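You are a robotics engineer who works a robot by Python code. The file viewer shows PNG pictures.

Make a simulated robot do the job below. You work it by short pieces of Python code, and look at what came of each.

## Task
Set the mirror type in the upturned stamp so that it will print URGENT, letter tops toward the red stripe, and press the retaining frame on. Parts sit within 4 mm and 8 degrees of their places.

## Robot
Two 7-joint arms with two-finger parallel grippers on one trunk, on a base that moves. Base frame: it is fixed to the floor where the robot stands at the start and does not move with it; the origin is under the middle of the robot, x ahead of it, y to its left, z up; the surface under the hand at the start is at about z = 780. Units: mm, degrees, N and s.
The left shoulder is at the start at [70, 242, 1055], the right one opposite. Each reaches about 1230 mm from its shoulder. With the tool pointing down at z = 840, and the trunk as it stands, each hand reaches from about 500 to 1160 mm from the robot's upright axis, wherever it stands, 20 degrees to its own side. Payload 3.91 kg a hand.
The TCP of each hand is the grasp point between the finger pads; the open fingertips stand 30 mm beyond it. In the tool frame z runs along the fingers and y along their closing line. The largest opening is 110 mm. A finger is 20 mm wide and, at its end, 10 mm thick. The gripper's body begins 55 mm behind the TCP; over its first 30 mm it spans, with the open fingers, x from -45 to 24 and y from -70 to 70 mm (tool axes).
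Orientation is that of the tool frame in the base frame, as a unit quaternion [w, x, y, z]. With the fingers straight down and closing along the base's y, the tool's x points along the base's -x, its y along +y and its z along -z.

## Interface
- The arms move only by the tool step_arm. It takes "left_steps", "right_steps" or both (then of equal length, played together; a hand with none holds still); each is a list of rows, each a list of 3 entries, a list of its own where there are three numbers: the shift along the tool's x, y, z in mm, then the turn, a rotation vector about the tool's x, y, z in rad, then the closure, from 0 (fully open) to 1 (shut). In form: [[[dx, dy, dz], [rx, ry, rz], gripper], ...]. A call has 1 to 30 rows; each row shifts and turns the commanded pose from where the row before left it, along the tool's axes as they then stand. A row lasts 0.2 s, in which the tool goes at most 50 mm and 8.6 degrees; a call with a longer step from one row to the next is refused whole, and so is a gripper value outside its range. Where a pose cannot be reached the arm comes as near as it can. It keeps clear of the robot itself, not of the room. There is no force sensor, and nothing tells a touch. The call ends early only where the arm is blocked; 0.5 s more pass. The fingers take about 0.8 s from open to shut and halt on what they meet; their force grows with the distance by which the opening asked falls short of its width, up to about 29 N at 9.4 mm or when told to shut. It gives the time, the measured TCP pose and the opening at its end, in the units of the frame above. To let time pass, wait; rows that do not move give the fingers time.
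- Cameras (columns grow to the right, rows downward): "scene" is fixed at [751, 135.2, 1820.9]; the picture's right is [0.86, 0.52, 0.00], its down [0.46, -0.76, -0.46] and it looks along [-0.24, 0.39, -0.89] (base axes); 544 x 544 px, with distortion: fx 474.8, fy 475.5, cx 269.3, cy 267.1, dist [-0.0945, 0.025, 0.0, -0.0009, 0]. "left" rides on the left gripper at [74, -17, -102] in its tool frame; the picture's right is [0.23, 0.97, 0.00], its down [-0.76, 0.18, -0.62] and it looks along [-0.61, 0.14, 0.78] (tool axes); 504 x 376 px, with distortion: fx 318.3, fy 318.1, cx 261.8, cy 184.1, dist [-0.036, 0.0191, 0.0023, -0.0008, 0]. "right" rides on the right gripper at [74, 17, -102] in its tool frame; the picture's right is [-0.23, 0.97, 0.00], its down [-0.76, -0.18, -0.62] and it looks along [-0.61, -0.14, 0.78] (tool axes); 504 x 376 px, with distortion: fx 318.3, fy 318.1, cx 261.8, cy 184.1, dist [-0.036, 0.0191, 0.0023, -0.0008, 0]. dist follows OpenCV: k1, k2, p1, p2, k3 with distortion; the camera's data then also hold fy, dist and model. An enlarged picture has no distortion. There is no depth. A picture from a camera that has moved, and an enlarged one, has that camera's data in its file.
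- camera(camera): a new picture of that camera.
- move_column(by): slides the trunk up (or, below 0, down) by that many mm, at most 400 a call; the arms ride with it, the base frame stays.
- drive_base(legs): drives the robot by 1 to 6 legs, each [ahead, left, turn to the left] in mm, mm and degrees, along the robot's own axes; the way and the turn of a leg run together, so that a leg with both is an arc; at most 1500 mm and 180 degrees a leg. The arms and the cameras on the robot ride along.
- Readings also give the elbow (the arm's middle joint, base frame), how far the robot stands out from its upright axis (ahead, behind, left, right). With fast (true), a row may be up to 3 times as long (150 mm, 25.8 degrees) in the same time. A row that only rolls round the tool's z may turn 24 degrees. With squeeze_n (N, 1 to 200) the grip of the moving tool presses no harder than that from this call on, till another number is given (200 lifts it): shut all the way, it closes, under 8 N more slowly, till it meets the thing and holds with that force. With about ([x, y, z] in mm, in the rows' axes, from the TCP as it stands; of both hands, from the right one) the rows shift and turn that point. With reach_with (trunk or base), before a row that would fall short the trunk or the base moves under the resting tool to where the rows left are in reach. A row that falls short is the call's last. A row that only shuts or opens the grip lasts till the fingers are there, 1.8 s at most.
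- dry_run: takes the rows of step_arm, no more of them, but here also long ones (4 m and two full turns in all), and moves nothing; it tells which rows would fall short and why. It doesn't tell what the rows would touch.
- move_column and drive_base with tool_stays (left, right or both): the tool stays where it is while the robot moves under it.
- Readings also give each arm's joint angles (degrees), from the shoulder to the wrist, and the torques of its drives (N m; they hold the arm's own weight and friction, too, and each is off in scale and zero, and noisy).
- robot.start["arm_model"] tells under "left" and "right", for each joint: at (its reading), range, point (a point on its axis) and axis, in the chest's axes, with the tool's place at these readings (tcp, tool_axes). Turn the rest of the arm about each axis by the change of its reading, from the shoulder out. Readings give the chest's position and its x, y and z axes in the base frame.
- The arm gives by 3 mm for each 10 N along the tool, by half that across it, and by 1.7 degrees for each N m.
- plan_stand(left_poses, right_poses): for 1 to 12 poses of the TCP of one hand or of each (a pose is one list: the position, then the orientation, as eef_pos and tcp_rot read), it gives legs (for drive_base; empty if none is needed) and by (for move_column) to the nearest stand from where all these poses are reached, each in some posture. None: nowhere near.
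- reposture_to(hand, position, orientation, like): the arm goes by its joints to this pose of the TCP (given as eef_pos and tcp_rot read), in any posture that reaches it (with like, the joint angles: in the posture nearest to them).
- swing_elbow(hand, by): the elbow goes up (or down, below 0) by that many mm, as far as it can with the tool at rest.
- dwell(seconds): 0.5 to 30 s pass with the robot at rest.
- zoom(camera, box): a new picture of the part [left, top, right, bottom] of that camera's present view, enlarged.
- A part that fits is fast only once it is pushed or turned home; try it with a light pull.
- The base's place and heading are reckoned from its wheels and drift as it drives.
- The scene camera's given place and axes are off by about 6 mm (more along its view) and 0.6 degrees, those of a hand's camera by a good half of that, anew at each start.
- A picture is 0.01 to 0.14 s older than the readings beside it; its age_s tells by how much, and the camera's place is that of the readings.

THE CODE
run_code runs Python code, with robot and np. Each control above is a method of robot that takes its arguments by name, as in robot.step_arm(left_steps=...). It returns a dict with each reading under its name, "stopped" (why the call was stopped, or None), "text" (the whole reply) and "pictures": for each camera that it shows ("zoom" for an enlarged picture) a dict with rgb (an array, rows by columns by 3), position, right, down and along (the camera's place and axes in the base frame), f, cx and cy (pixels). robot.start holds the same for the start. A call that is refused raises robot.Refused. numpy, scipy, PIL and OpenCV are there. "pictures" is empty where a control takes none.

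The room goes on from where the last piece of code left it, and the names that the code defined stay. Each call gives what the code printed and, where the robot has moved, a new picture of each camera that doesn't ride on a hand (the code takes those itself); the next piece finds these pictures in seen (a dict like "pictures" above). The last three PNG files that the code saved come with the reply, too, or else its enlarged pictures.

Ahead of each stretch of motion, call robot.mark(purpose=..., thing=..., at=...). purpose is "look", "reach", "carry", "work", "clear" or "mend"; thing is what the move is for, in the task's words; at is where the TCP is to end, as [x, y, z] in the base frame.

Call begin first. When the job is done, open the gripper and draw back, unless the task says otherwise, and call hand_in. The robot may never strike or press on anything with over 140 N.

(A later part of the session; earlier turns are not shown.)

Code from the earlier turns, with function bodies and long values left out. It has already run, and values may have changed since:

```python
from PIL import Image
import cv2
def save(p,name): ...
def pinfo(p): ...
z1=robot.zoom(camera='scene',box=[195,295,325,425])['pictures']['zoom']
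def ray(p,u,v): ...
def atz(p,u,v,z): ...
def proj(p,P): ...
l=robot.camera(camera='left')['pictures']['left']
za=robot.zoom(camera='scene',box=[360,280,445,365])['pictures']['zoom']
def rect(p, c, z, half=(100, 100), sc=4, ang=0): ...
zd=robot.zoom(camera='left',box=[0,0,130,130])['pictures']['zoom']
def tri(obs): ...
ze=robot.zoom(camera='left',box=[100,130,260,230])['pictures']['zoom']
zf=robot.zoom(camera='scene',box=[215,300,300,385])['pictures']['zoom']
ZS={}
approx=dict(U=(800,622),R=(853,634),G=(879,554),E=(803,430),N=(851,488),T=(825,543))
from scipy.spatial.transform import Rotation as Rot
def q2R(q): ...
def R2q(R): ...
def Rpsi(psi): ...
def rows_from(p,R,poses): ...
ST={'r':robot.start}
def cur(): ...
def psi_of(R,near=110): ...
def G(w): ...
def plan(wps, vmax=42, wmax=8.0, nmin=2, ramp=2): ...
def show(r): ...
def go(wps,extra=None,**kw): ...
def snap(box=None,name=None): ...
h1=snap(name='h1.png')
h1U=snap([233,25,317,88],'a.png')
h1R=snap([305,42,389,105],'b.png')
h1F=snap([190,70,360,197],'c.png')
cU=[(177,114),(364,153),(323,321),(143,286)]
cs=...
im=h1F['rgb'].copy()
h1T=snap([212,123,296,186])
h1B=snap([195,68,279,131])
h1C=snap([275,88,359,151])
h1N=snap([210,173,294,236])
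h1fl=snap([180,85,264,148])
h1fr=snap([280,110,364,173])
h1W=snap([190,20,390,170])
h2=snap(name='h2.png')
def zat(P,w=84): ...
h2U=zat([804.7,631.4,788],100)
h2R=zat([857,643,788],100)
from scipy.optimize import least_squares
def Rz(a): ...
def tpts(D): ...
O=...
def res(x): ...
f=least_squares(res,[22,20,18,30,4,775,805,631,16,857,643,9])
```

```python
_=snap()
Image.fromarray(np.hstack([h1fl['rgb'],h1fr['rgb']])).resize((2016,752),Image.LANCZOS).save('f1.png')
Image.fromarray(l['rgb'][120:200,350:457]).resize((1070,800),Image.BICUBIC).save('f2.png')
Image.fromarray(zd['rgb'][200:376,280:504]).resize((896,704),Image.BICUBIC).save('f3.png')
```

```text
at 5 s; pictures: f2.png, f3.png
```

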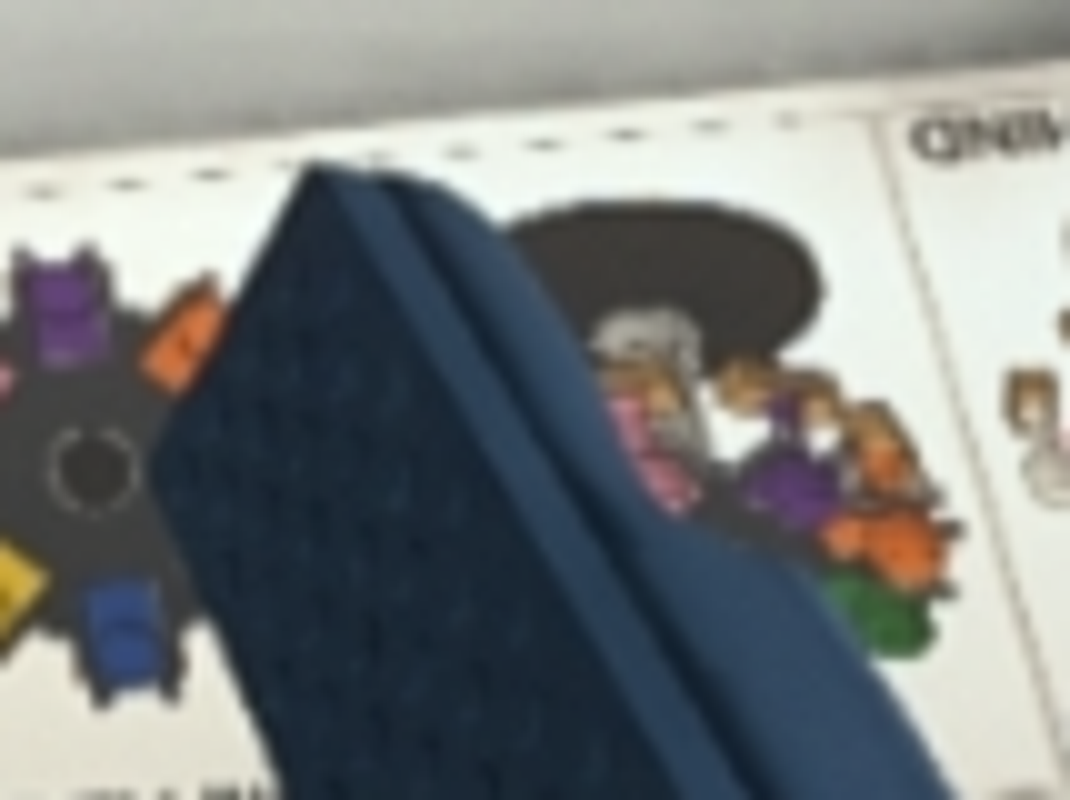

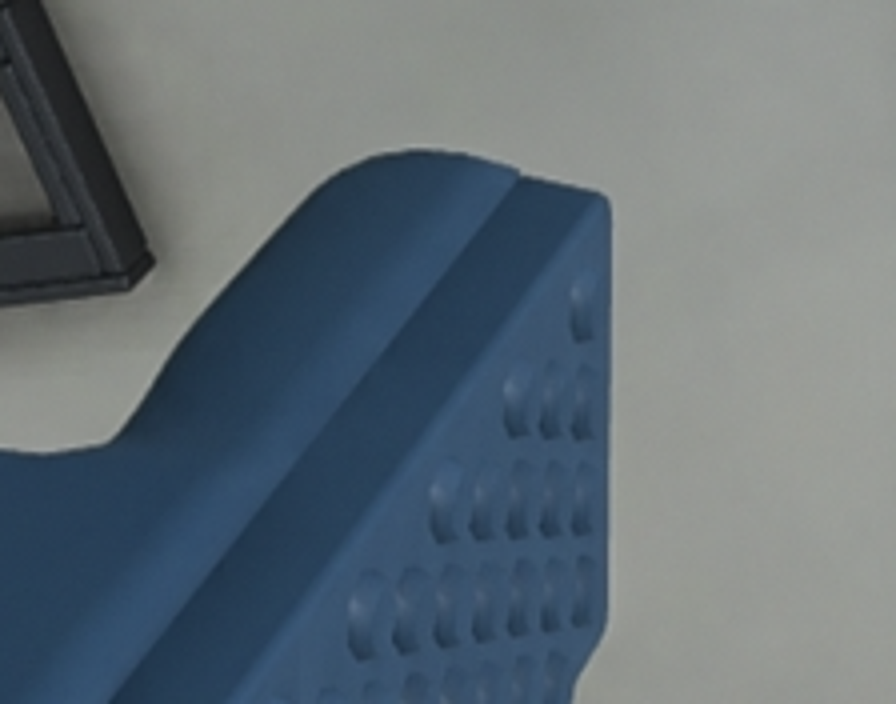

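View /workdir/runs/start0/f1.png

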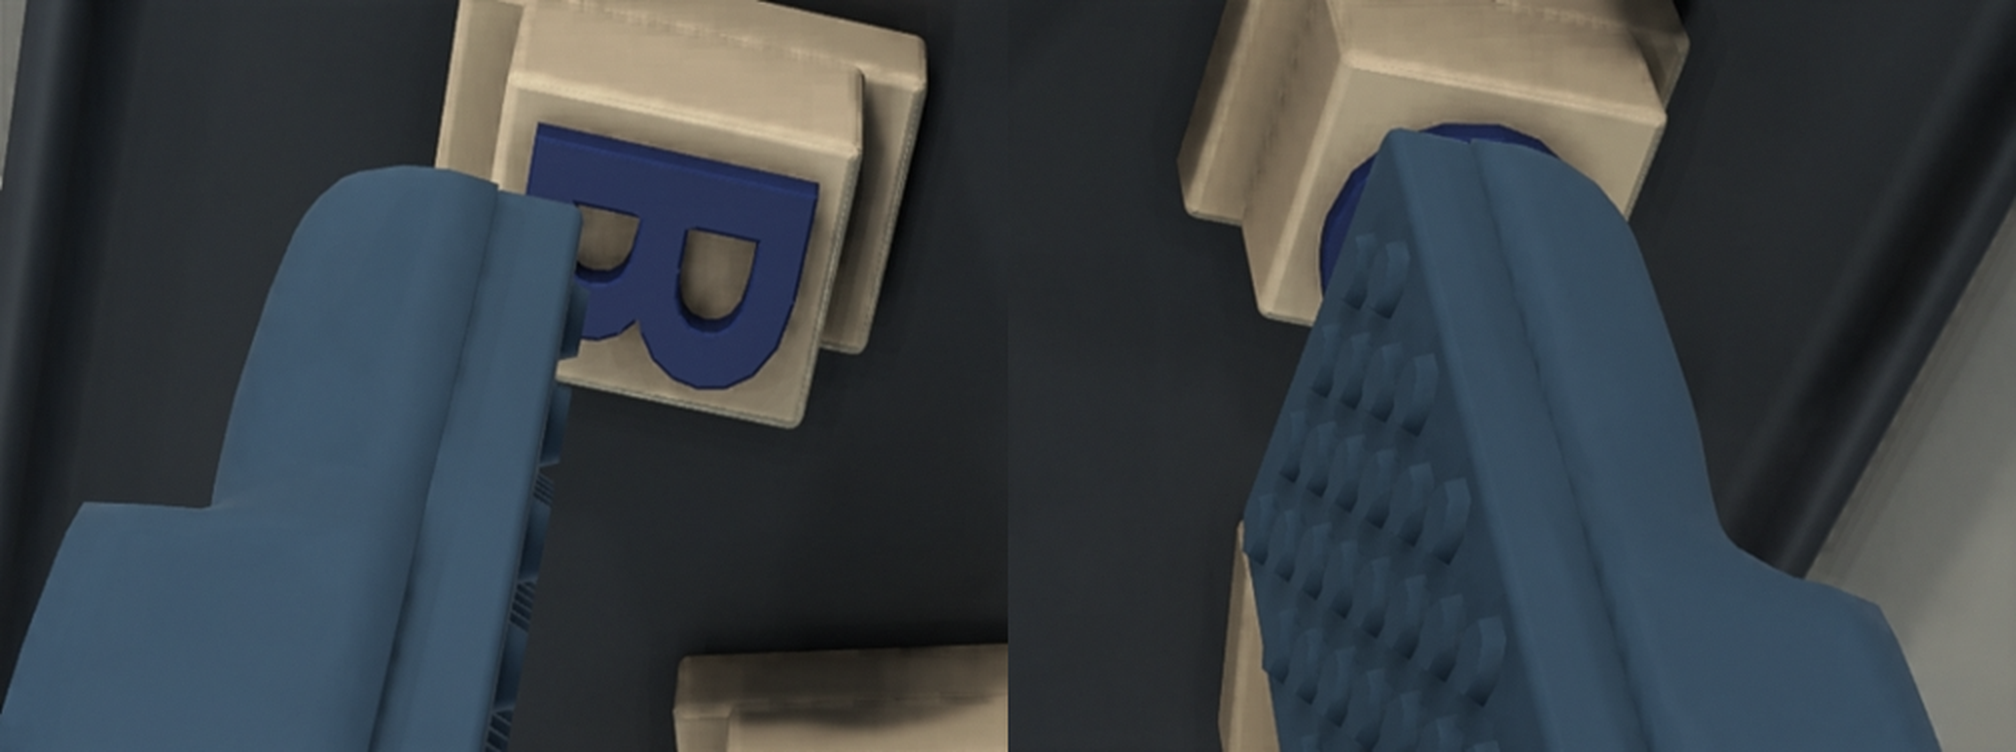

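```python
def mount_of(p):
    R=p['R'];return R.T@(np.array(p['position'])-p['tcp']),R.T@np.column_stack([p['right'],p['down'],p['along']])
for p_ in (l,h1,h2): print(mount_of(p_)[0],mount_of(p_)[1].round(4).ravel().tolist())
C0=np.array([74,-17,-102.]);RC0=Rot.from_matrix(np.mean([mount_of(p_)[1] for p_ in (l,h1,h2)],0)).as_matrix()
C0=np.mean([mount_of(p_)[0] for p_ in (l,h1,h2)],0)
def cam(p,m,dp=None,tool=False):
    q={k:p[k] for k in p if k not in('position','right','down','along')}
    t,R=(np.zeros(3),np.eye(3)) if tool else (p['tcp'],p['R'])
    if dp is not None: t=t+dp[:3];R=Rot.from_rotvec(np.radians(dp[3:])).as_matrix()@R
    A=R@RC0@Rot.from_rotvec(np.radians(m[3:6])).as_matrix()
    q['position']=t+R@(C0+m[:3]);q['right'],q['down'],q['along']=A.T
    return q
FO=[(h1fl,-1,38.2,1,(290.5,102.3),1.5),(h1fr,1,38.2,1,(191.8,62.8),1.5),(h1fr,1,38.2,-1,(117.3,257),2.5),
(zd,-1,109.9,1,(432.4,248.6),1),(zd,-1,109.9,-1,(431.4,357.6),2),(l,1,109.9,1,(380.75,135.5),.5),(l,1,109.9,-1,(364.3,165.5),.8)]
def fres(m,hw,dy,tz=30):
    return np.concatenate([(proj(cam(p,m,tool=True),[sx*hw,sy*(w/2+dy),tz])[0]-uv)/sg for p,sy,w,sx,uv,sg in FO])
def res1(x): return np.r_[fres(x[:6],x[6],x[7]),x[:3]/3,x[3:6]/.35]
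f=least_squares(res1,[0,0,0,0,0,0,10,0]);print(f.x,f.fun)
def res2(x):
    m=x[:6];T=tpts(x[8:13]);z0=x[13];ps={'U':x[14:17],'R':x[17:20]};r=[]
    for n,p,o in O:
        dp=x[20:26] if p['tcp'][2]>900 else x[26:32]
        c=cam(p,m,dp)
        for k,uv in o.items():
            P=np.array([ps[n][0],ps[n][1],z0])+Rz(ps[n][2])@T[k];r+=list((proj(c,P)[0]-uv)/1.5)
    return np.r_[r,fres(m,x[6],x[7]),x[:3]/3,x[3:6]/.35,x[20:32]/np.tile([.3,.3,.3,.1,.1,.1],2)]
f=least_squares(res2,np.r_[f.x,22,20,18,30,4,775,805,631,16,857,643,9,np.zeros(12)]);print(f.x,np.sqrt(np.mean(f.fun**2)))
print(np.sqrt(np.diag(np.linalg.inv(f.jac.T@f.jac))))
```

```text
[  73.14  -17.65 -100.12] [0.224, -0.7621, -0.6075, 0.9746, 0.1743, 0.1405, -0.0011, -0.6236, 0.7818]
[  74.65  -18.34 -101.62] [0.2281, -0.7607, -0.6076, 0.9736, 0.1775, 0.1433, -0.0012, -0.6244, 0.7811]
[ 74.24 -17.89 -99.74] [0.2275, -0.7612, -0.6073, 0.9738, 0.178, 0.1417, 0.0002, -0.6236, 0.7816]
[-1.03 -1.47 -6.05 -0.2   0.09 -0.08  9.59  0.98] [-0.    0.53 -0.46 -0.58  0.66  0.35 -0.05 -0.05 -0.07 -0.65  0.16 -0.17  0.26  0.84 -0.34 -0.49 -2.02 -0.58  0.27 -0.22]
[ -0.28  -1.45  -5.67  -0.5    0.03  -0.12   9.62   0.97  21.13  19.03  19.13  28.99   7.04 788.96 802.25 631.35  16.62 853.13 644.99   9.02  -0.1
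  -0.06  -0.01  -0.02  -0.01  -0.04   0.1    0.06   0.01  -0.01  -0.     0.04] 0.6338120483030198
[0.6  0.52 0.6  0.22 0.18 0.1  0.11 0.14 0.24 0.2  0.31 0.31 0.25 2.14 0.51 0.74 0.2  0.97 0.64 0.23 0.24 0.25 0.3  0.09 0.09 0.08 0.24 0.25 0.3
 0.09 0.09 0.09]
at 5 s; pictures: none, as the robot has not moved
```

```python
for i in range(3):
    r=robot.camera(camera='left');print(r['text'] if i==0 else '',[k for k in r]);print(pinfo(r['pictures']['left'])['position'],r.get('left_eef_pos'),r.get('left_tcp_rot'))
print(np.array(h1['position']),h1U['position'],h1W['position'],h2['position'],h2U['position'],l['position'],zd['position'])
np.set_printoptions(precision=4)
print(h2['right'],h2['down'],h2['along'],h2U['right'],h2U['down'],h2U['along']);print(ST['r']['left_tcp_rot'])
np.set_printoptions(precision=2)
rr=pinfo(robot.camera(camera='right')['pictures']['right']);print(rr['position'])
```

```text
taken ['stopped', 'text', 'taken', 'pictures']
[766.8 693.9 958.6] None None
 ['stopped', 'text', 'taken', 'pictures']
[766.8 693.9 958.6] None None
 ['stopped', 'text', 'taken', 'pictures']
[766.8 693.9 958.6] None None
[ 762.   689.2 1017.7] [ 762.   689.2 1017.7] [ 762.   689.2 1017.7] [766.8 693.9 958.6] [766.8 693.9 958.6] [ 392.6  665.6 1295.9] [ 392.6  665.6 1295.9]
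[0.8676 0.4973 0.0006] [ 0.3879 -0.6774  0.625 ] [ 0.3112 -0.5421 -0.7805] [0.8676 0.4973 0.0006] [ 0.3879 -0.6774  0.625 ] [ 0.3112 -0.5421 -0.7805]
[0.001, 0.597, 0.802, 0.0]
[ 665.7   28.9 1215.3]
at 5 s; pictures: none, as the robot has not moved
```

```python
from scipy.ndimage import map_coordinates, gaussian_filter
CN=np.array([74,-17,-102.]);C0=CN.copy()
def fuse(p):
    # mean of the TCP reading and the TCP implied by the camera's stated place
    if 'fused' in p: return p
    A=np.column_stack([p['right'],p['down'],p['along']])
    Rc=Rot.from_matrix(A@RC0.T);Rm=Rot.concatenate([Rc,Rot.from_matrix(p['R'])]).mean().as_matrix()
    p['eef']=p['tcp'].copy();p['tcpc']=np.array(p['position'])-Rc.as_matrix()@CN
    p['tcp']=(p['eef']+p['tcpc'])/2;p['R']=Rm;p['fused']=1;return p
for p_ in (l,zd,ze,h1,h1U,h1R,h1F,h1T,h1B,h1C,h1N,h1fl,h1fr,h1W,h2,h2U,h2R): fuse(p_)
_snap=snap
def snap(box=None,name=None): return fuse(_snap(box,name))
def box_sil(c,half,campos):
    # silhouette edges of an axis-aligned box (local coords) seen from campos (local)
    E=[]
    for ax in range(3):
        o=[i for i in range(3) if i!=ax]
        for s0 in(-1,1):
            for s1 in(-1,1):
                f0=s0*(campos[o[0]]-c[o[0]])>half[o[0]];f1=s1*(campos[o[1]]-c[o[1]])>half[o[1]]
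                if f0!=f1:E.append((ax,o,s0,s1))
    return E
def boxes(D):
    a,b,H,Lf,hf=D
    return [(np.array([0,0,H/2]),np.array([a/2,b/2,H/2])),(np.array([0,0,hf/2]),np.array([Lf/2,b/2,hf/2]))]
SG=np.array([[i,j,k] for i in(-1,1) for j in(-1,1) for k in(-1,1)])
def type_meas(c,D,t,Rm,rad,n=9,thr=12,dark=True):
    # returns box index, unit coords, image point, image normal
    img=gaussian_filter(c['rgb'].astype(float),(0.8,0.8,0));ch=img[...,0]
    cl=Rm.T@(np.array(c['position'])-t);B=boxes(D);out=[]
    hull=[cv2.convexHull(proj(c,t+(cc+SG*h)@Rm.T).astype(np.float32)) for cc,h in B]
    for bi,(cc,h) in enumerate(B):
        ctr=proj(c,t+Rm@cc)[0]
        for ax,o,s0,s1 in box_sil(cc,h,cl):
            nn=max(3,int(n*h[ax]/10))
            for tt in np.linspace(-1+1.5/h[ax],1-1.5/h[ax],nn):
                u=np.zeros(3);u[ax]=tt;u[o[0]]=s0;u[o[1]]=s1
                e=np.zeros(3);e[ax]=1
                q,q2=proj(c,[t+Rm@(cc+u*h),t+Rm@(cc+u*h+e)]);d=(q2-q)/np.linalg.norm(q2-q);nr=np.array([d[1],-d[0]])
                if nr@(q-ctr)<0:nr=-nr
                sc=c['f']/np.linalg.norm(cl)
                if cv2.pointPolygonTest(hull[1-bi],tuple(map(float,q+nr*0.3*sc)),True)>-0.25*sc:continue
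                ss=np.arange(-rad*sc-4,rad*sc+4,.25);P=q+ss[:,None]*nr
                if P.min()<2 or P[:,0].max()>ch.shape[1]-3 or P[:,1].max()>ch.shape[0]-3:continue
                v=map_coordinates(ch,[P[:,1],P[:,0]],order=1);g=-np.gradient(v,.25)
                g[:12]=0;g[-12:]=0
                io=[map_coordinates(img[...,k],[P[:,1],P[:,0]],order=1) for k in range(3)]
                warm=io[0]-io[2]
                ok=(np.roll(warm,-12)<8)&(np.roll(warm,-12)>-22)&(np.roll(warm,10)>12) if dark else np.ones(len(g),bool)
                g=g*ok;i=np.argmax(g)
                if g[i]<thr*0.5:continue
                w=g[max(i-3,0):i+4];sp=(ss[max(i-3,0):i+4]*w).sum()/w.sum()
                out.append((bi,u,q+sp*nr,nr))
    return out
def type_res(c,D,t,Rm,M):
    if not M:return np.zeros(0)
    B=boxes(D);P=np.array([B[bi][0]+u*B[bi][1] for bi,u,_,_ in M])@Rm.T+t
    sc=c['f']/np.linalg.norm(np.array(c['position'])-t)
    return ((proj(c,P)-np.array([m[2] for m in M]))*np.array([m[3] for m in M])).sum(1)/sc
def draw_type(im,c,D,t,Rm,col=(255,0,0),k=1):
    for cc,h in boxes(D):
        q=(proj(c,t+(cc+SG*h)@Rm.T)+.5)*k-.5
        for i in range(8):
            for j in range(i):
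                if np.abs(SG[i]-SG[j]).sum()==2:cv2.line(im,tuple((q[i]*16).round().astype(int).tolist()),tuple((q[j]*16).round().astype(int).tolist()),col,1,cv2.LINE_AA,4)
def fit_type(c,D,x0,z0,rads=(3,1.5,.8),freez=False):
    x=np.array([x0[0],x0[1],x0[2],z0],float)
    for rad in rads:
        M=type_meas(c,D,np.array([x[0],x[1],x[3]]),Rz(x[2]),rad)
        f=least_squares(lambda y:np.r_[type_res(c,D,np.array([y[0],y[1],y[3]]),Rz(y[2]),M),(y[3]-z0)*(0.001 if freez else 100)],x,loss='soft_l1',f_scale=.1);x=f.x
    return x,len(M),np.sqrt(np.mean(f.fun**2)),M
mm=least_squares(res1,[0,0,0,0,0,0,10,0]).x;print(mm)
D=np.array([21.1,19,19.2,29,7]);m=mm[:6]
init=dict(U=(802.3,631.3,16.6),R=(853.1,645,9))
for n,p in (('U',h1U),('U',h2U),('R',h1R),('R',h2R)):
    x,k,e,M=fit_type(cam(p,m),D,init[n],787,freez=True);print(n,x,k,e)
for n in 'UR':
    x,k,e,M=fit_type(ZS[n],D,(approx[n][0],approx[n][1],init[n][2]),785);print(n,x,k,e)
im=cv2.resize(h2U['rgb'],None,fx=2,fy=2,interpolation=cv2.INTER_CUBIC);c=cam(h2U,m);x,k,e,M=fit_type(c,D,init['U'],787,freez=True)
draw_type(im,c,D,np.array([x[0],x[1],x[3]]),Rz(x[2]),k=2)
for _,_,q,_ in M:cv2.circle(im,tuple((q*2+.5).round().astype(int).tolist()),2,(0,255,0),-1)
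Image.fromarray(im).save('g1.png')
```

```text
[-1.05 -2.37 -4.61 -0.18  0.08 -0.08  9.59  0.98]
U [801.08 632.71  16.49 791.28] 63 0.08483409633565109
U [801.28 631.89  16.26 789.06] 61 0.05089686913496579
R [851.98 646.06   8.86 789.76] 62 0.13179471340067483
R [852.26 645.19   8.79 788.06] 59 0.144142104961115
U [801.   621.85  15.61 785.  ] 60 0.2514946389473382
R [852.59 635.29   7.9  785.  ] 46 0.271934362354749
at 5 s; pictures: g1.png
```

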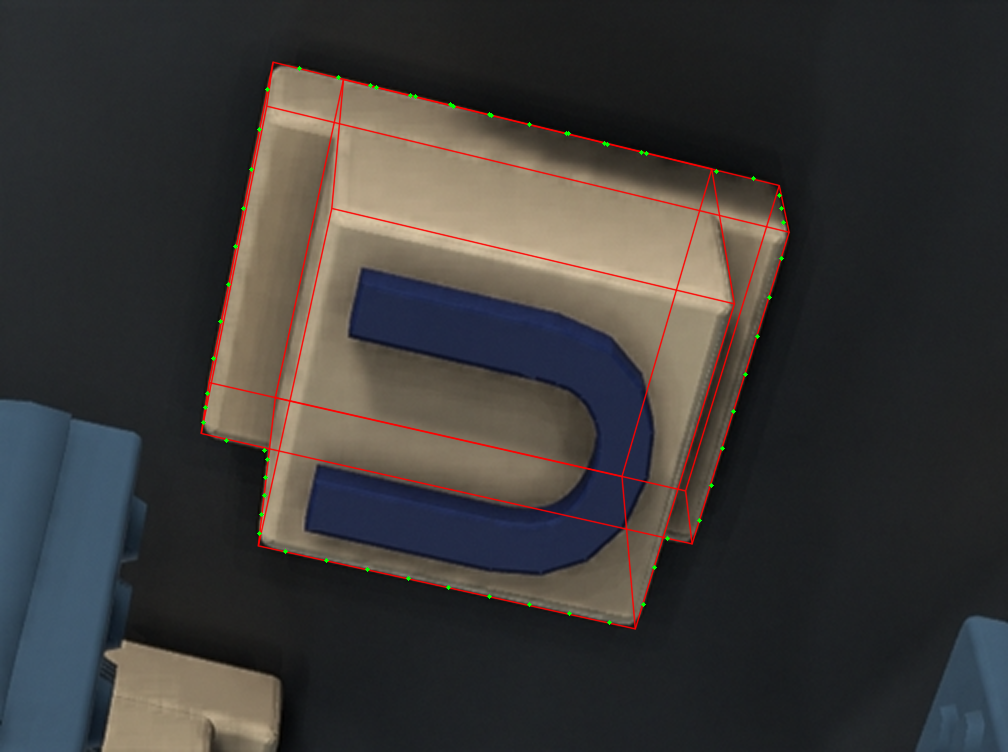

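```python
def scam(p,e):
    q=dict(p);A=np.column_stack([p['right'],p['down'],p['along']])@Rot.from_rotvec(np.radians(e[3:6])).as_matrix()
    q['position']=np.array(p['position'])+e[:3];q['right'],q['down'],q['along']=A.T;return q
tops=dict(U=16,R=8.5,G=27,E=84,N=136,T=28,B=17,C=18)
approx.update(B=(789.3,581.3),C=(854.3,592.2))
ZS['B']=za;ZS['C']=za
OBS=[];X0={}
for n in 'URGENTBC':
    x,k,e,M=fit_type(ZS[n],D,(*approx[n],tops[n]),785);print('scene',n,x,k,round(e,2));OBS.append((n,'s',ZS[n],M));X0[n]=x[:3]+[0,10,.8]
for n,p,key in (('U',h1U,'h1'),('U',h2U,'h2'),('R',h1R,'h1'),('R',h2R,'h2'),('T',h1T,'h1'),('B',h1B,'h1'),('C',h1C,'h1'),('N',h1N,'h1')):
    x,k,e,M=fit_type(cam(p,m),D,X0[n],789,rads=(3,2,1,.6));print(key,n,x,k,round(e,2));OBS.append((n,key,p,M))
for n in 'URTBCN':
    x,k,e,M=fit_type(cam(ze,m),D,X0[n],789,rads=(8,5,3,1.5));print('start',n,x,k,round(e,2));OBS.append((n,'h0',ze,M))
```

```text
scene U [801.   621.84  15.62 785.  ] 60 0.25
scene R [852.58 635.29   7.97 785.  ] 46 0.28
scene G [879.96 554.28  26.78 785.  ] 59 0.23
scene E [803.26 429.96  84.79 785.  ] 59 0.37
scene N [851.82 488.44 136.12 785.  ] 55 0.31
scene T [824.96 542.4   29.33 785.  ] 61 0.22
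scene B [790.35 580.    14.1  785.  ] 60 0.32
scene C [854.52 592.68  15.01 785.  ] 61 0.29
h1 U [801.41 632.21  16.34 789.  ] 62 0.16
h2 U [801.29 631.87  16.26 789.  ] 61 0.05
h1 R [852.27 645.94   8.84 789.  ] 62 0.15
h2 R [851.78 645.4    8.84 789.  ] 58 0.12
h1 T [825.89 554.15  30.29 789.  ] 52 0.11
h1 B [791.48 590.78  14.99 789.  ] 51 0.11
h1 C [854.6  604.06  15.86 789.  ] 46 0.07
h1 N [852.58 501.32 137.14 789.  ] 44 0.16
start U [795.16 630.24  16.88 789.  ] 60 0.29
start R [845.88 644.06   9.63 789.  ] 59 0.21
start T [819.7  551.23  30.79 789.  ] 55 0.25
start B [785.04 588.42  15.21 789.  ] 58 0.24
start C [848.58 601.78  16.29 789.  ] 59 0.33
start N [847.31 498.19 138.34 789.  ] 49 0.78
at 5 s; pictures: none, as the robot has not moved
```

```python
import time
def ba(OBS,X0,m0,D0,z00,verbose=True):
    names=sorted({o[0] for o in OBS});keys=sorted({o[1] for o in OBS if o[1]!='s'})
    x0=np.r_[m0,9.6,1.0,D0,z00,np.zeros(6),0,0,np.concatenate([X0[n] for n in names]),np.zeros(6*len(keys))]
    def un(x):
        return dict(m=x[:6],hw=x[6],dy=x[7],D=x[8:13],z0=x[13],e=x[14:20],bias=x[20:22],X={n:x[22+3*i:25+3*i] for i,n in enumerate(names)},dp={k:x[22+3*len(names)+6*i:][:6] for i,k in enumerate(keys)})
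    def res(x):
        v=un(x);r=[]
        for n,k,p,M in OBS:
            c=scam(p,v['e']) if k=='s' else cam(p,v['m'],v['dp'][k])
            X=v['X'][n];t=np.array([X[0],X[1],v['z0']]);sc=c['f']/np.linalg.norm(c['position']-t)
            rr=type_res(c,v['D'],t,Rz(X[2]),M)+v['bias'][0]*(k=='s')+v['bias'][1]*(k=='h0')
            r.append(rr/(0.15+1.5/sc))
        r+=[fres(v['m'],v['hw'],v['dy']),v['m'][:3]/3,v['m'][3:]/.35,v['e'][:3]/6,v['e'][3:]/.6]+[v['dp'][k]/[.5,.5,.5,.08,.08,.08] for k in keys]
        return np.concatenate(r)
    f=least_squares(res,x0,loss='soft_l1',f_scale=1.5,x_scale='jac',max_nfev=30);v=un(f.x);sd=un(np.sqrt(np.diag(np.linalg.inv(f.jac.T@f.jac))))
    if verbose:
        for k in v:print(k,v[k],'+-',sd[k] if k not in('X','dp') else '')
    return v
t0=time.time();V=ba([o for o in OBS if not(o[0]=='N' and o[1]=='h0')],X0,m,D,787);print(time.time()-t0)
```

```text
m [-0.2  -2.64 -4.2  -0.54  0.1  -0.08] +- [0.4  0.32 0.54 0.1  0.1  0.1 ]
hw 9.627986046169154 +- 0.11612263762602937
dy 0.9954771128494638 +- 0.1417594841954067
D [21.55 19.58 19.32 29.64  7.23] +- [0.11 0.09 0.16 0.12 0.2 ]
z0 784.6688152619903 +- 1.008168520778462
e [-0.92 -1.45  4.01  0.08  0.17 -0.72] +- [3.23 3.41 3.71 0.18 0.16 0.14]
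bias [-0.    0.02] +- [0.04 0.08]
X {'B': array([792.21, 588.07,  14.82]), 'C': array([856.7 , 601.57,  15.82]), 'E': array([806.53, 436.61,  84.13]), 'G': array([882.65, 563.15,  27.85]), 'N': array([854.76, 496.37, 136.97]), 'R': array([854.33, 644.31,   8.81]), 'T': array([827.37, 550.52,  30.36]), 'U': array([802.44, 630.37,  16.3 ])} +- 
dp {'h0': array([ 0.03, -0.04, -0.07, -0.  ,  0.  , -0.01]), 'h1': array([-0.15, -0.21, -0.01, -0.02, -0.01, -0.04]), 'h2': array([ 0.12,  0.26,  0.05,  0.  , -0.  ,  0.04])} +- 
18.212340354919434
at 5 s; pictures: none, as the robot has not moved
```

```python
m=V['m'].copy();D=V['D'].copy();Z0=V['z0']
def cur_raw():
    r=ST['r'];return np.array(r['left_eef_pos'],float),q2R(r['left_tcp_rot'])
def _snap(box=None,name=None):
    p=robot.camera(camera='left')['pictures']['left'] if box is None else robot.zoom(camera='left',box=[int(round(b)) for b in box])['pictures']['zoom']
    p=dict(p);p['tcp'],p['R']=cur_raw()
    if name:save(p,name)
    return p
def cur():
    p=snap();return p['tcp'].copy(),p['R'].copy()
LOG=[]
_go=go
def go(wps,**kw):
    r=_go(wps,**kw);p=snap();LOG.append((np.array(wps[-1][0],float),wps[-1][1],p['eef'],p['tcpc'],p['R']))
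    print('   target',np.array(wps[-1][0]),'eef-t',p['eef']-wps[-1][0],'cam-t',p['tcpc']-wps[-1][0],'fused psi %.2f'%psi_of(p['R'],ST['psi']),'tilt',np.degrees(p['R'][:2,2]));return r
def zat(P,w=84):
    p=snap();u,v=proj(cam(p,m),P)[0];h=w*376/504
    u=np.clip(u,w/2,504-w/2);v=np.clip(v,h/2,376-h/2)
    return snap([u-w/2,v-h/2,u+w/2,v+h/2])
gp=np.array([802.3,630.2,Z0+41])
robot.mark(purpose='reach',thing='type U',at=gp.tolist())
r=go([(gp,16.3,G(38))],vmax=20)
h3=snap(name='g1.png');h3U=zat([802.4,630.4,Z0+12],130);save(h3U,'g2.png')
x,k,e,M=fit_type(cam(h3U,m),D,V['X']['U'],Z0,rads=(2,1,.6),freez=True);print(x,k,e)
print('in tool',h3U['R'].T@(np.array([x[0],x[1],x[3]])-h3U['tcp']))
```

```text
t 6.6 pos [801.9 631.7 826.5] psi 16.67 z-axis deg [-0.18  0.14] w 38.2 stopped None
   joints [-51.4, 123.6, 27.2, 84.8, 114.7, -64.6, -61.8] tq [35.6, 26.57, 13.18, -7.35, -0.22, -0.01, 0.36] elbow [337.6, 683.3, 1225.1] chest [10.5, 3.1, 1055.5]
   target [802.3  630.2  825.67] eef-t [-0.4   1.5   0.83] cam-t [-0.43  0.63  1.66] fused psi 16.76 tilt [-0.24  0.19]
[803.   630.41  16.31 785.4 ] 57 0.05089014692066143
in tool [-1.32  0.95 41.5 ]
at 7 s; pictures: scene, g1.png, g2.png
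```

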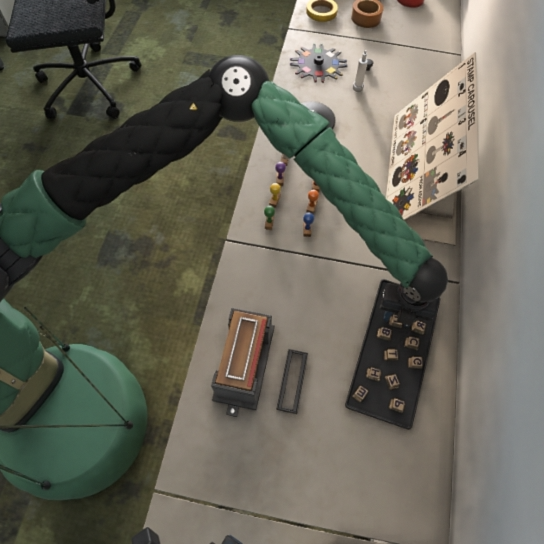

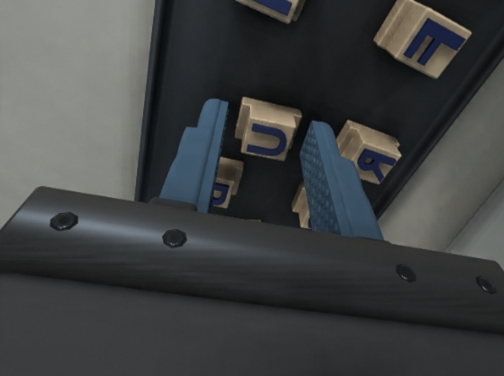

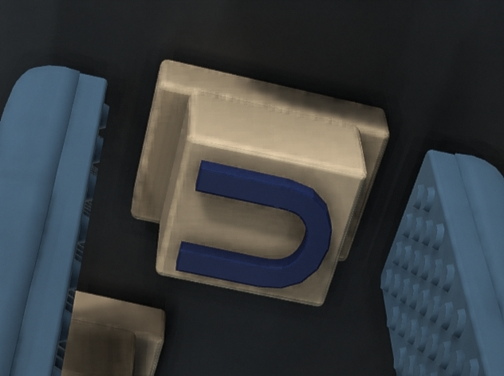

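```python
def step(rows,**kw):
    r=robot.step_arm(left_steps=rows,**kw);ST['r']=r;ST['g']=rows[-1][2];show(r)
    if r['stopped']:print(r['text'])
    return r
r=step([[[-1.2,0.8,1.0],[0,0,np.radians(0.4)],G(30)],[[0,0,0],[0,0,0],1.0]],squeeze_n=15)
h4U=zat([802.4,630.4,Z0+12],130);save(h4U,'g2.png')
print(h4U['tcp'],h4U['eef'],h4U['tcpc'])
```

```text
t 8.3 pos [803.1 631.1 825.3] psi 16.10 z-axis deg [-0.41  0.02] w 21.3 stopped None
   joints [-51.6, 124.1, 26.8, 84.4, 115.6, -64.2, -62.8] tq [36.52, 26.67, 13.06, -7.08, -0.19, 0.11, 0.27] elbow [343.0, 681.4, 1227.6] chest [10.7, 3.5, 1055.5]
[803.85 631.08 825.42] [803.1 631.1 825.3] [804.6  631.05 825.54]
at 8 s; pictures: scene, g2.png
```

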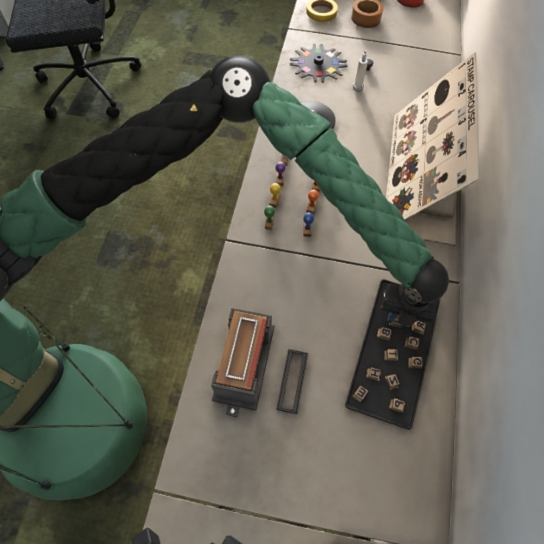

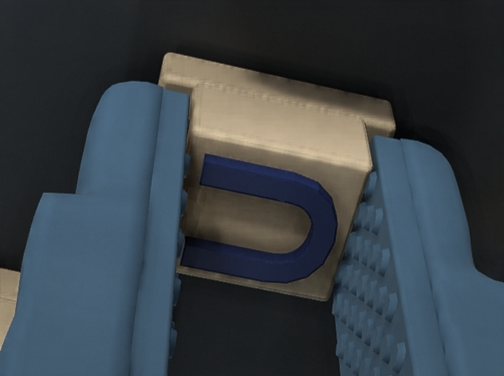

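```python
RT=np.array([[0,1,0],[1,0,0],[0,0,-1.]])  # piece axes in tool frame (piece x = tool y, piece y = tool x, piece z = -tool z)
def held_pose(x): return x[:3],Rot.from_rotvec(np.radians(x[3:6])).as_matrix()@RT
def fit_held(p,x0=(0,0,40.5,0,0,0),name=None,dark=True):
    c=cam(p,m,tool=True);x=np.array(x0,float)
    for rad in (2,1,.6):
        M=type_meas(c,D,*held_pose(x),rad,n=16,dark=dark)
        f=least_squares(lambda y:np.r_[type_res(c,D,*held_pose(y),M)/.1,y[3:6]/[.4,.7,.7]],x,loss='soft_l1');x=f.x
    if name:
        im=cv2.resize(p['rgb'],None,fx=2,fy=2,interpolation=cv2.INTER_CUBIC);draw_type(im,c,D,*held_pose(x),k=2)
        for _,_,q,_ in M:cv2.circle(im,tuple((q*2+.5).round().astype(int).tolist()),2,(0,255,0),-1)
        Image.fromarray(im).save(name)
    print('held',x,len(M),np.sqrt(np.mean(f.fun**2))*.1,'sd',np.sqrt(np.diag(np.linalg.inv(f.jac.T@f.jac))))
    return x
xh=fit_held(h4U,name='g1.png')
e=V['e']
rim0=tri([(scam(z1,e),(263,105)),(cam(zd,m),(154,95))]);print(rim0)
print(tri([(scam(z1,e),(297,101)),(cam(zd,m),(193,128))]),tri([(scam(z1,e),(332,126)),(cam(zd,m),(339,101))]))
zr=rim0[0][2]
P=np.array([atz(scam(zf,e),u,v,zr) for u,v in [(162,108),(275,129),(187,517),(68,493)]]);print(P,P.mean(0),np.linalg.norm(P-np.roll(P,-1,0),axis=1))
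d=P[0]+P[1]-P[2]-P[3];print(np.degrees(np.arctan2(d[1],d[0])))
SC=P.mean(0);SA=np.degrees(np.arctan2(d[1],d[0]))-90
```

```text
held [-0.19 -0.24 40.71 -0.33 -0.02 -0.02] 69 0.05536880511157486 sd [0.1  0.06 0.3  0.42 0.46 0.23]
(array([545.84, 433.8 , 883.26]), [0.34, 0.34])
(array([558.27, 446.07, 878.93]), [0.03, 0.03]) (array([563.45, 475.23, 783.36]), [0.15, 0.15])
[[509.65 420.34 883.26]
 [545.62 433.96 883.26]
 [591.41 310.31 883.26]
 [555.6  296.94 883.26]] [550.57 365.39 883.26] [ 38.46 131.86  38.22 131.68]
110.37144147433872
at 8 s; pictures: g1.png
```

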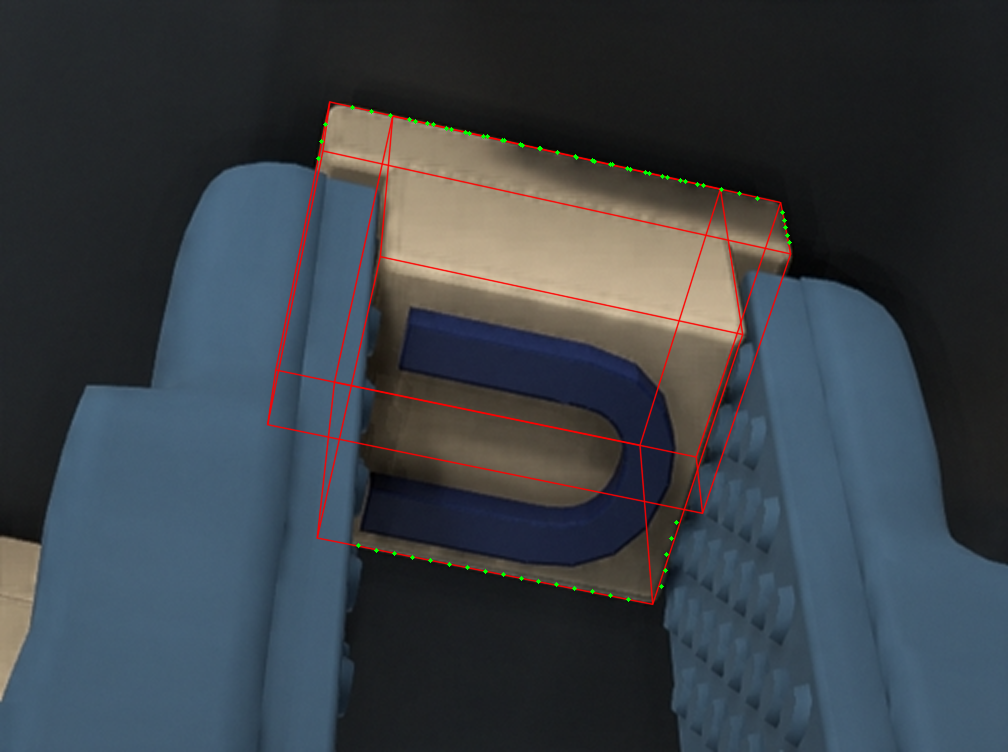

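```python
def ax(a): a=np.radians(a);return np.array([np.cos(a),np.sin(a),0])
slot=SC-51*ax(SA+90)
robot.mark(purpose='carry',thing='type U',at=[slot[0],slot[1],919])
r=go([((803,630,860),17,1),((765,575,950),62,1),((660,430,990),140,1),((slot[0],slot[1],966),SA+180,1)])
s1=snap(name='g1.png');s1z=snap([170,10,370,160],'g2.png')
```

```text
t 14.5 pos [567.8 316.7 965.3] psi 200.36 z-axis deg [ 0.28 -0.2 ] w 21.3 stopped None
   joints [-20.7, 135.5, 18.4, 130.7, 119.2, -57.3, 158.6] tq [24.25, 25.22, 10.15, -7.95, -0.18, 0.17, 0.3] elbow [240.0, 614.3, 1410.5] chest [9.4, 1.6, 1055.6]
   target [568.32 317.58 966.  ] eef-t [-0.52 -0.88 -0.7 ] cam-t [-1.17 -1.69 -1.11] fused psi 200.36 tilt [ 0.26 -0.21]
at 15 s; pictures: scene, g1.png, g2.png
```

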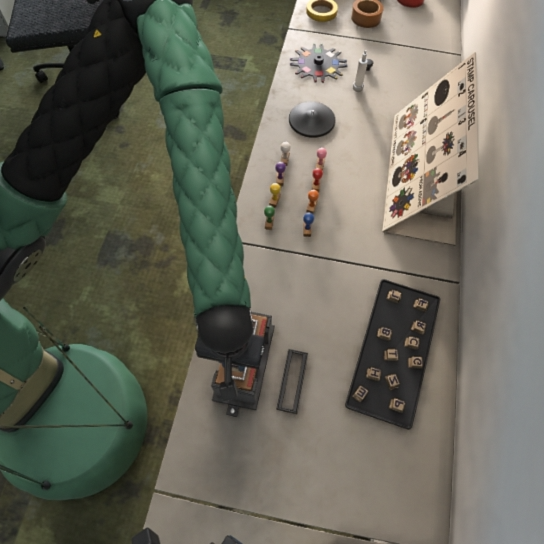

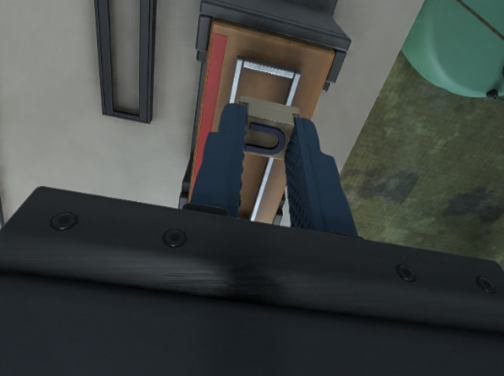

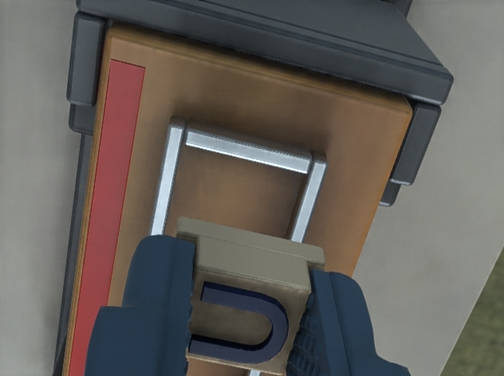

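```python
s1a=snap([222,50,310,116]);s1b=snap([220,150,310,228]);s1h=snap([215,85,320,163])
s1f=snap([80,0,200,130])
Image.fromarray(s1a['rgb']).resize((1260,940),Image.BICUBIC).save('g1.png')
Image.fromarray(s1b['rgb']).resize((1008,752),Image.BICUBIC).save('g2.png')
Image.fromarray(s1f['rgb']).resize((1008,752),Image.BICUBIC).save('g3.png')
```

```text
at 15 s; pictures: g1.png, g2.png, g3.png
```

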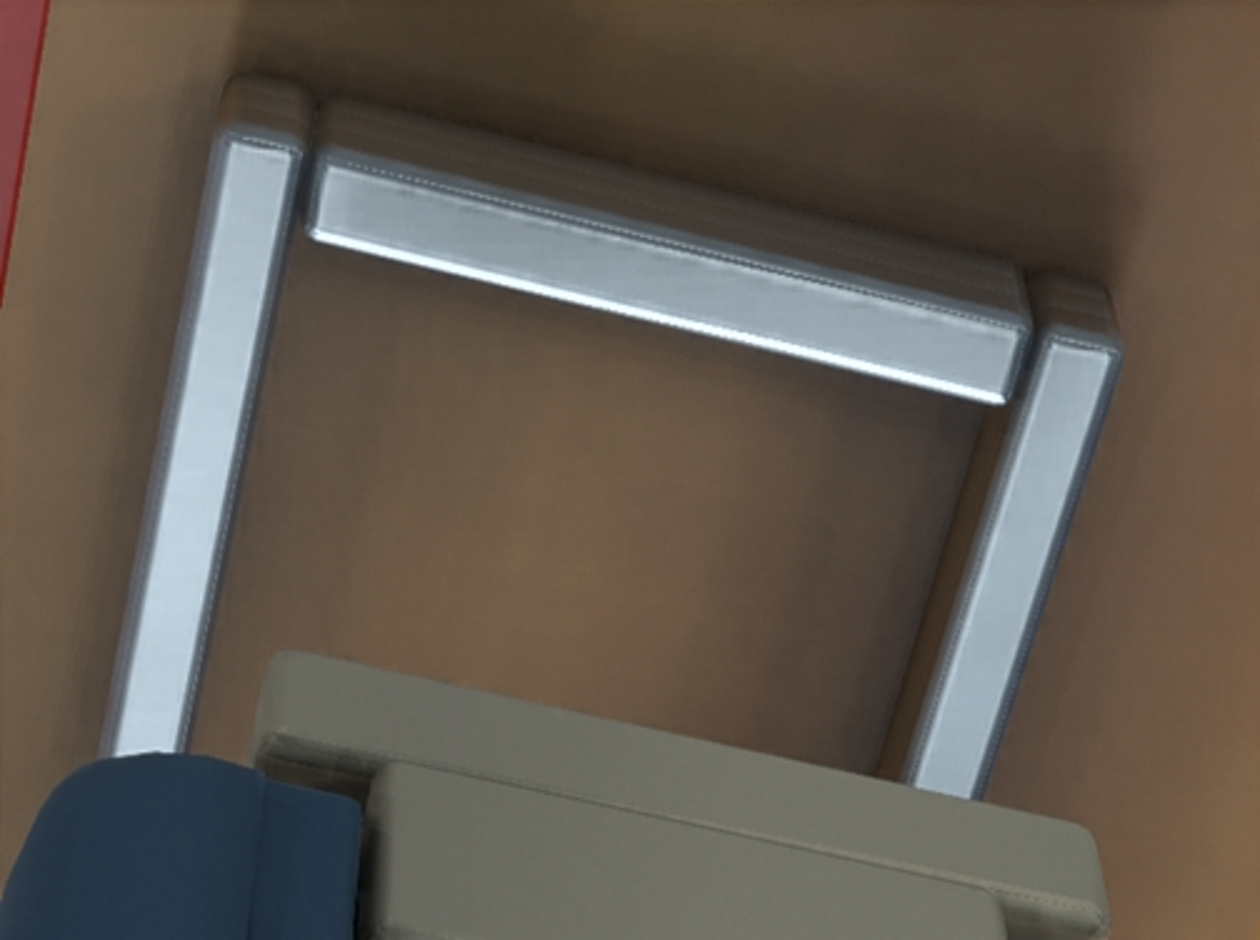

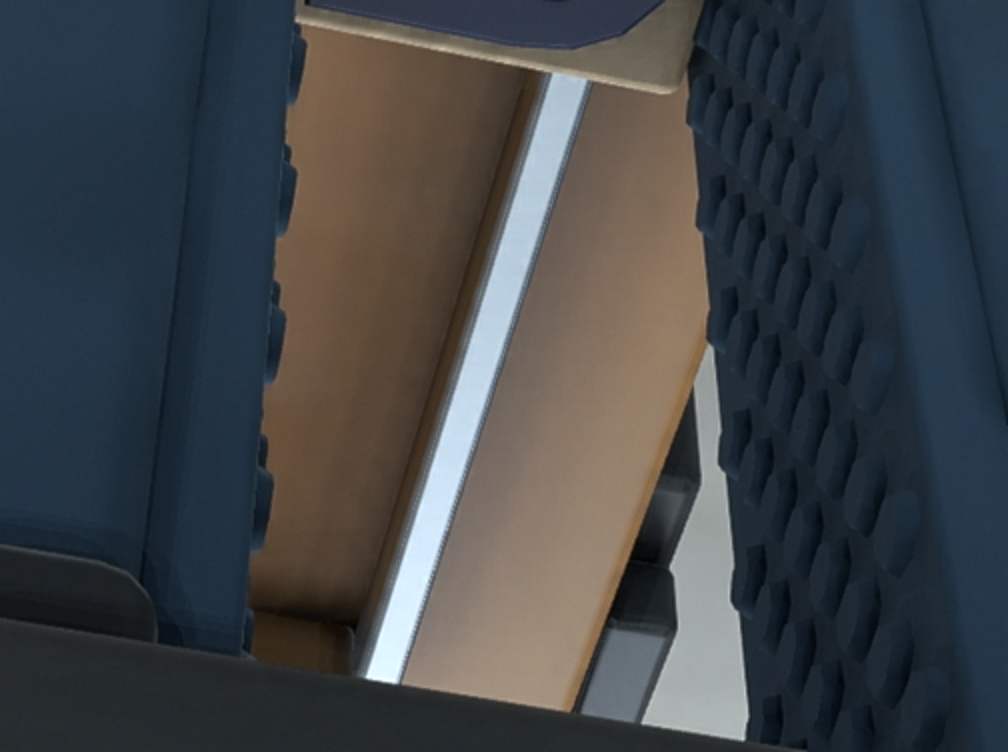

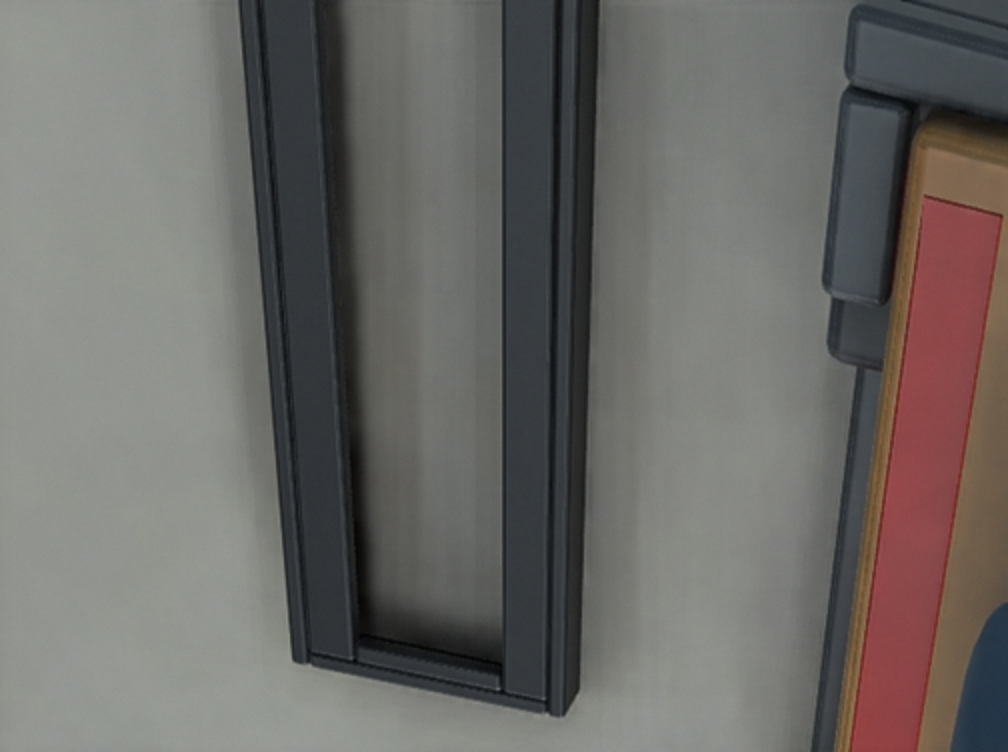

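```python
def rim_pts(S,bar,tt):
    # S: cx,cy,ztop,angle(of stripe direction),wc,lc ; bar: 0 stripe side,1 other side,2 U end,3 T end
    c=np.array(S[:3]);a=ax(S[3]);b=ax(S[3]+90);tt=np.atleast_1d(tt)[:,None]
    if bar<2: return c+a*S[4]*(1 if bar==0 else -1)+b*tt*S[5],a
    return c+b*S[5]*(-1 if bar==2 else 1)+a*tt*S[4],b
def rim_meas(c,S,rad=4,bars=(0,1,2,3)):
    img=gaussian_filter(c['rgb'].astype(float),(0.7,0.7,0));ch=img[...,2];out=[]
    for bar in bars:
        for tt in (np.linspace(-.96,.96,60) if bar<2 else np.linspace(-.75,.75,12)):
            P,nr=rim_pts(S,bar,tt);ss=np.arange(-rad,rad,.04);q=proj(c,P+ss[:,None]*nr)
            if q.min()<2 or q[:,0].max()>ch.shape[1]-3 or q[:,1].max()>ch.shape[0]-3:continue
            v=map_coordinates(ch,[q[:,1],q[:,0]],order=1);rr=map_coordinates(img[...,0],[q[:,1],q[:,0]],order=1)
            top=np.percentile(v,80)
            if top<150:continue
            th=top-0.3*(top-np.percentile(v,10));idx=np.where(v>th)[0]
            if idx[0]==0 or idx[-1]==len(v)-1 or idx[-1]-idx[0]+1!=len(idx):continue
            w=ss[idx[-1]]-ss[idx[0]]
            if not 2<w<4.2 or rr[idx].mean()<0.7*v[idx].mean():continue
            mid=(ss[idx[0]]+ss[idx[-1]])/2
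            out.append((bar,tt,proj(c,P+mid*nr)[0],w))
    return out
def rim_res(c,S,M):
    r=[]
    for bar in range(4):
        Mb=[o for o in M if o[0]==bar]
        if not Mb:continue
        P,nr=rim_pts(S,bar,np.array([o[1] for o in Mb]));uv=np.array([o[2] for o in Mb])
        d=np.array(c['along'])+np.outer((uv[:,0]-c['cx'])/c['f'],c['right'])+np.outer((uv[:,1]-c['cy'])/c['f'],c['down'])
        Q=c['position']+d*((S[2]-c['position'][2])/d[:,2])[:,None];r+=list((Q-P)@nr)
    return np.array(r)
S=np.array([SC[0],SC[1],884,SA,17.3,64])
RO=[]
for key,p in (('s',zf),('h0',zd),('s1',s1a),('s1',s1b)):
    c=scam(p,e) if key=='s' else cam(p,m)
    M=rim_meas(c,S,5);RO.append((key,p,M))
    print(key,[(b,len([o for o in M if o[0]==b]),np.round(np.mean([o[3] for o in M if o[0]==b]),2),np.round(rim_res(c,S,[o for o in M if o[0]==b]).mean(),2)) for b in range(4) if any(o[0]==b for o in M)])
k=lambda u,v:((u+.5)/2.5-.5,(v+.5)/2.5-.5)
c=cam(s1a,m)
for nm,pp in dict(lo=[(215,135),(100,755)],li=[(305,155),(188,752)],ri=[(1035,345),(900,782)],ro=[(1125,350),(990,798)],ei=[(305,238),(1010,410)],eo=[(320,148),(1030,315)]).items():
    print(nm,[((atz(c,*k(*q),884)-S[:3])@np.array([ax(SA),ax(SA+90)]).T) for q in pp])
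```

```text
s [(0, 59, np.float64(2.53), np.float64(-0.22)), (1, 59, np.float64(2.57), np.float64(-0.34)), (2, 12, np.float64(2.99), np.float64(1.23)), (3, 12, np.float64(3.12), np.float64(-0.13))]
h0 [(0, 22, np.float64(2.75), np.float64(0.62)), (3, 12, np.float64(3.61), np.float64(-2.25))]
s1 [(0, 12, np.float64(2.48), np.float64(-0.07)), (1, 9, np.float64(2.65), np.float64(-0.71)), (2, 10, np.float64(3.2), np.float64(0.59))]
s1 [(1, 32, np.float64(2.66), np.float64(-0.3))]
lo [array([ 19.05, -65.12]), array([ 19.21, -37.32])]
li [array([ 15.31, -65.18]), array([ 15.4 , -38.36])]
ri [array([-16.18, -64.53]), array([-16.02, -44.27])]
ro [array([-19.94, -65.2 ]), array([-20.18, -44.45])]
ei [array([ 14.66, -61.87]), array([-15.95, -61.63])]
eo [array([ 14.76, -65.6 ]), array([-15.6, -65.7])]
at 15 s; pictures: none, as the robot has not moved
```

```python
def rim_fit(RO,S0,show=True):
    keys=sorted({o[0] for o in RO if o[0]!='s'})
    def res(x):
        S=x[:6];r=[]
        for key,p,M in RO:
            if key=='s': c=scam(p,e+np.r_[x[6:9],0,0,0]);sg=.4
            else: c=cam(p,m,x[9+6*keys.index(key):][:6]);sg=.6 if key=='h0' else .2
            r.append(rim_res(c,S,M)/sg)
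        r.append(x[6:9]/[2,2,3])
        for i,key in enumerate(keys): r.append(x[9+6*i:][:6]/([.5,.5,.5,.08,.08,.08] if key!='h0' else [1,1,1,.15,.15,.15]))
        return np.concatenate(r)
    f=least_squares(res,np.r_[S0,np.zeros(3+6*len(keys))],loss='soft_l1')
    if show:print('S',f.x[:6],'sd',np.sqrt(np.diag(np.linalg.inv(f.jac.T@f.jac)))[:6],'de',f.x[6:9],{k:f.x[9+6*i:][:6] for i,k in enumerate(keys)})
    return f.x[:6],{k:f.x[9+6*i:][:6] for i,k in enumerate(keys)}
S,DP=rim_fit(RO,S)
im=cv2.resize(s1h['rgb'],None,fx=2,fy=2,interpolation=cv2.INTER_CUBIC);draw_type(im,cam(s1h,m,tool=True),D,*held_pose(xh),k=2);Image.fromarray(im).save('g1.png')
def local(P,S): return (np.array(P)-S[:3])@np.array([ax(S[3]),ax(S[3]+90),[0,0,1]]).T
def world(q,S): return S[:3]+np.array(q)@np.array([ax(S[3]),ax(S[3]+90),[0,0,1]])
print('piece in channel',local(s1['tcp']+DP['s1'][:3]+s1['R']@xh[:3],S))
```

```text
S [551.06 364.51 886.8   20.04  17.33  63.2 ] sd [0.53 0.63 0.98 0.05 0.07 0.23] de [ 0.57 -0.86  1.04] {'h0': array([ 0.19, -0.39,  0.28, -0.08, -0.03,  0.01]), 's1': array([-0.08,  0.15, -0.1 , -0.  ,  0.  , -0.04])}
piece in channel [ -0.77 -50.77  37.49]
at 15 s; pictures: g1.png
```

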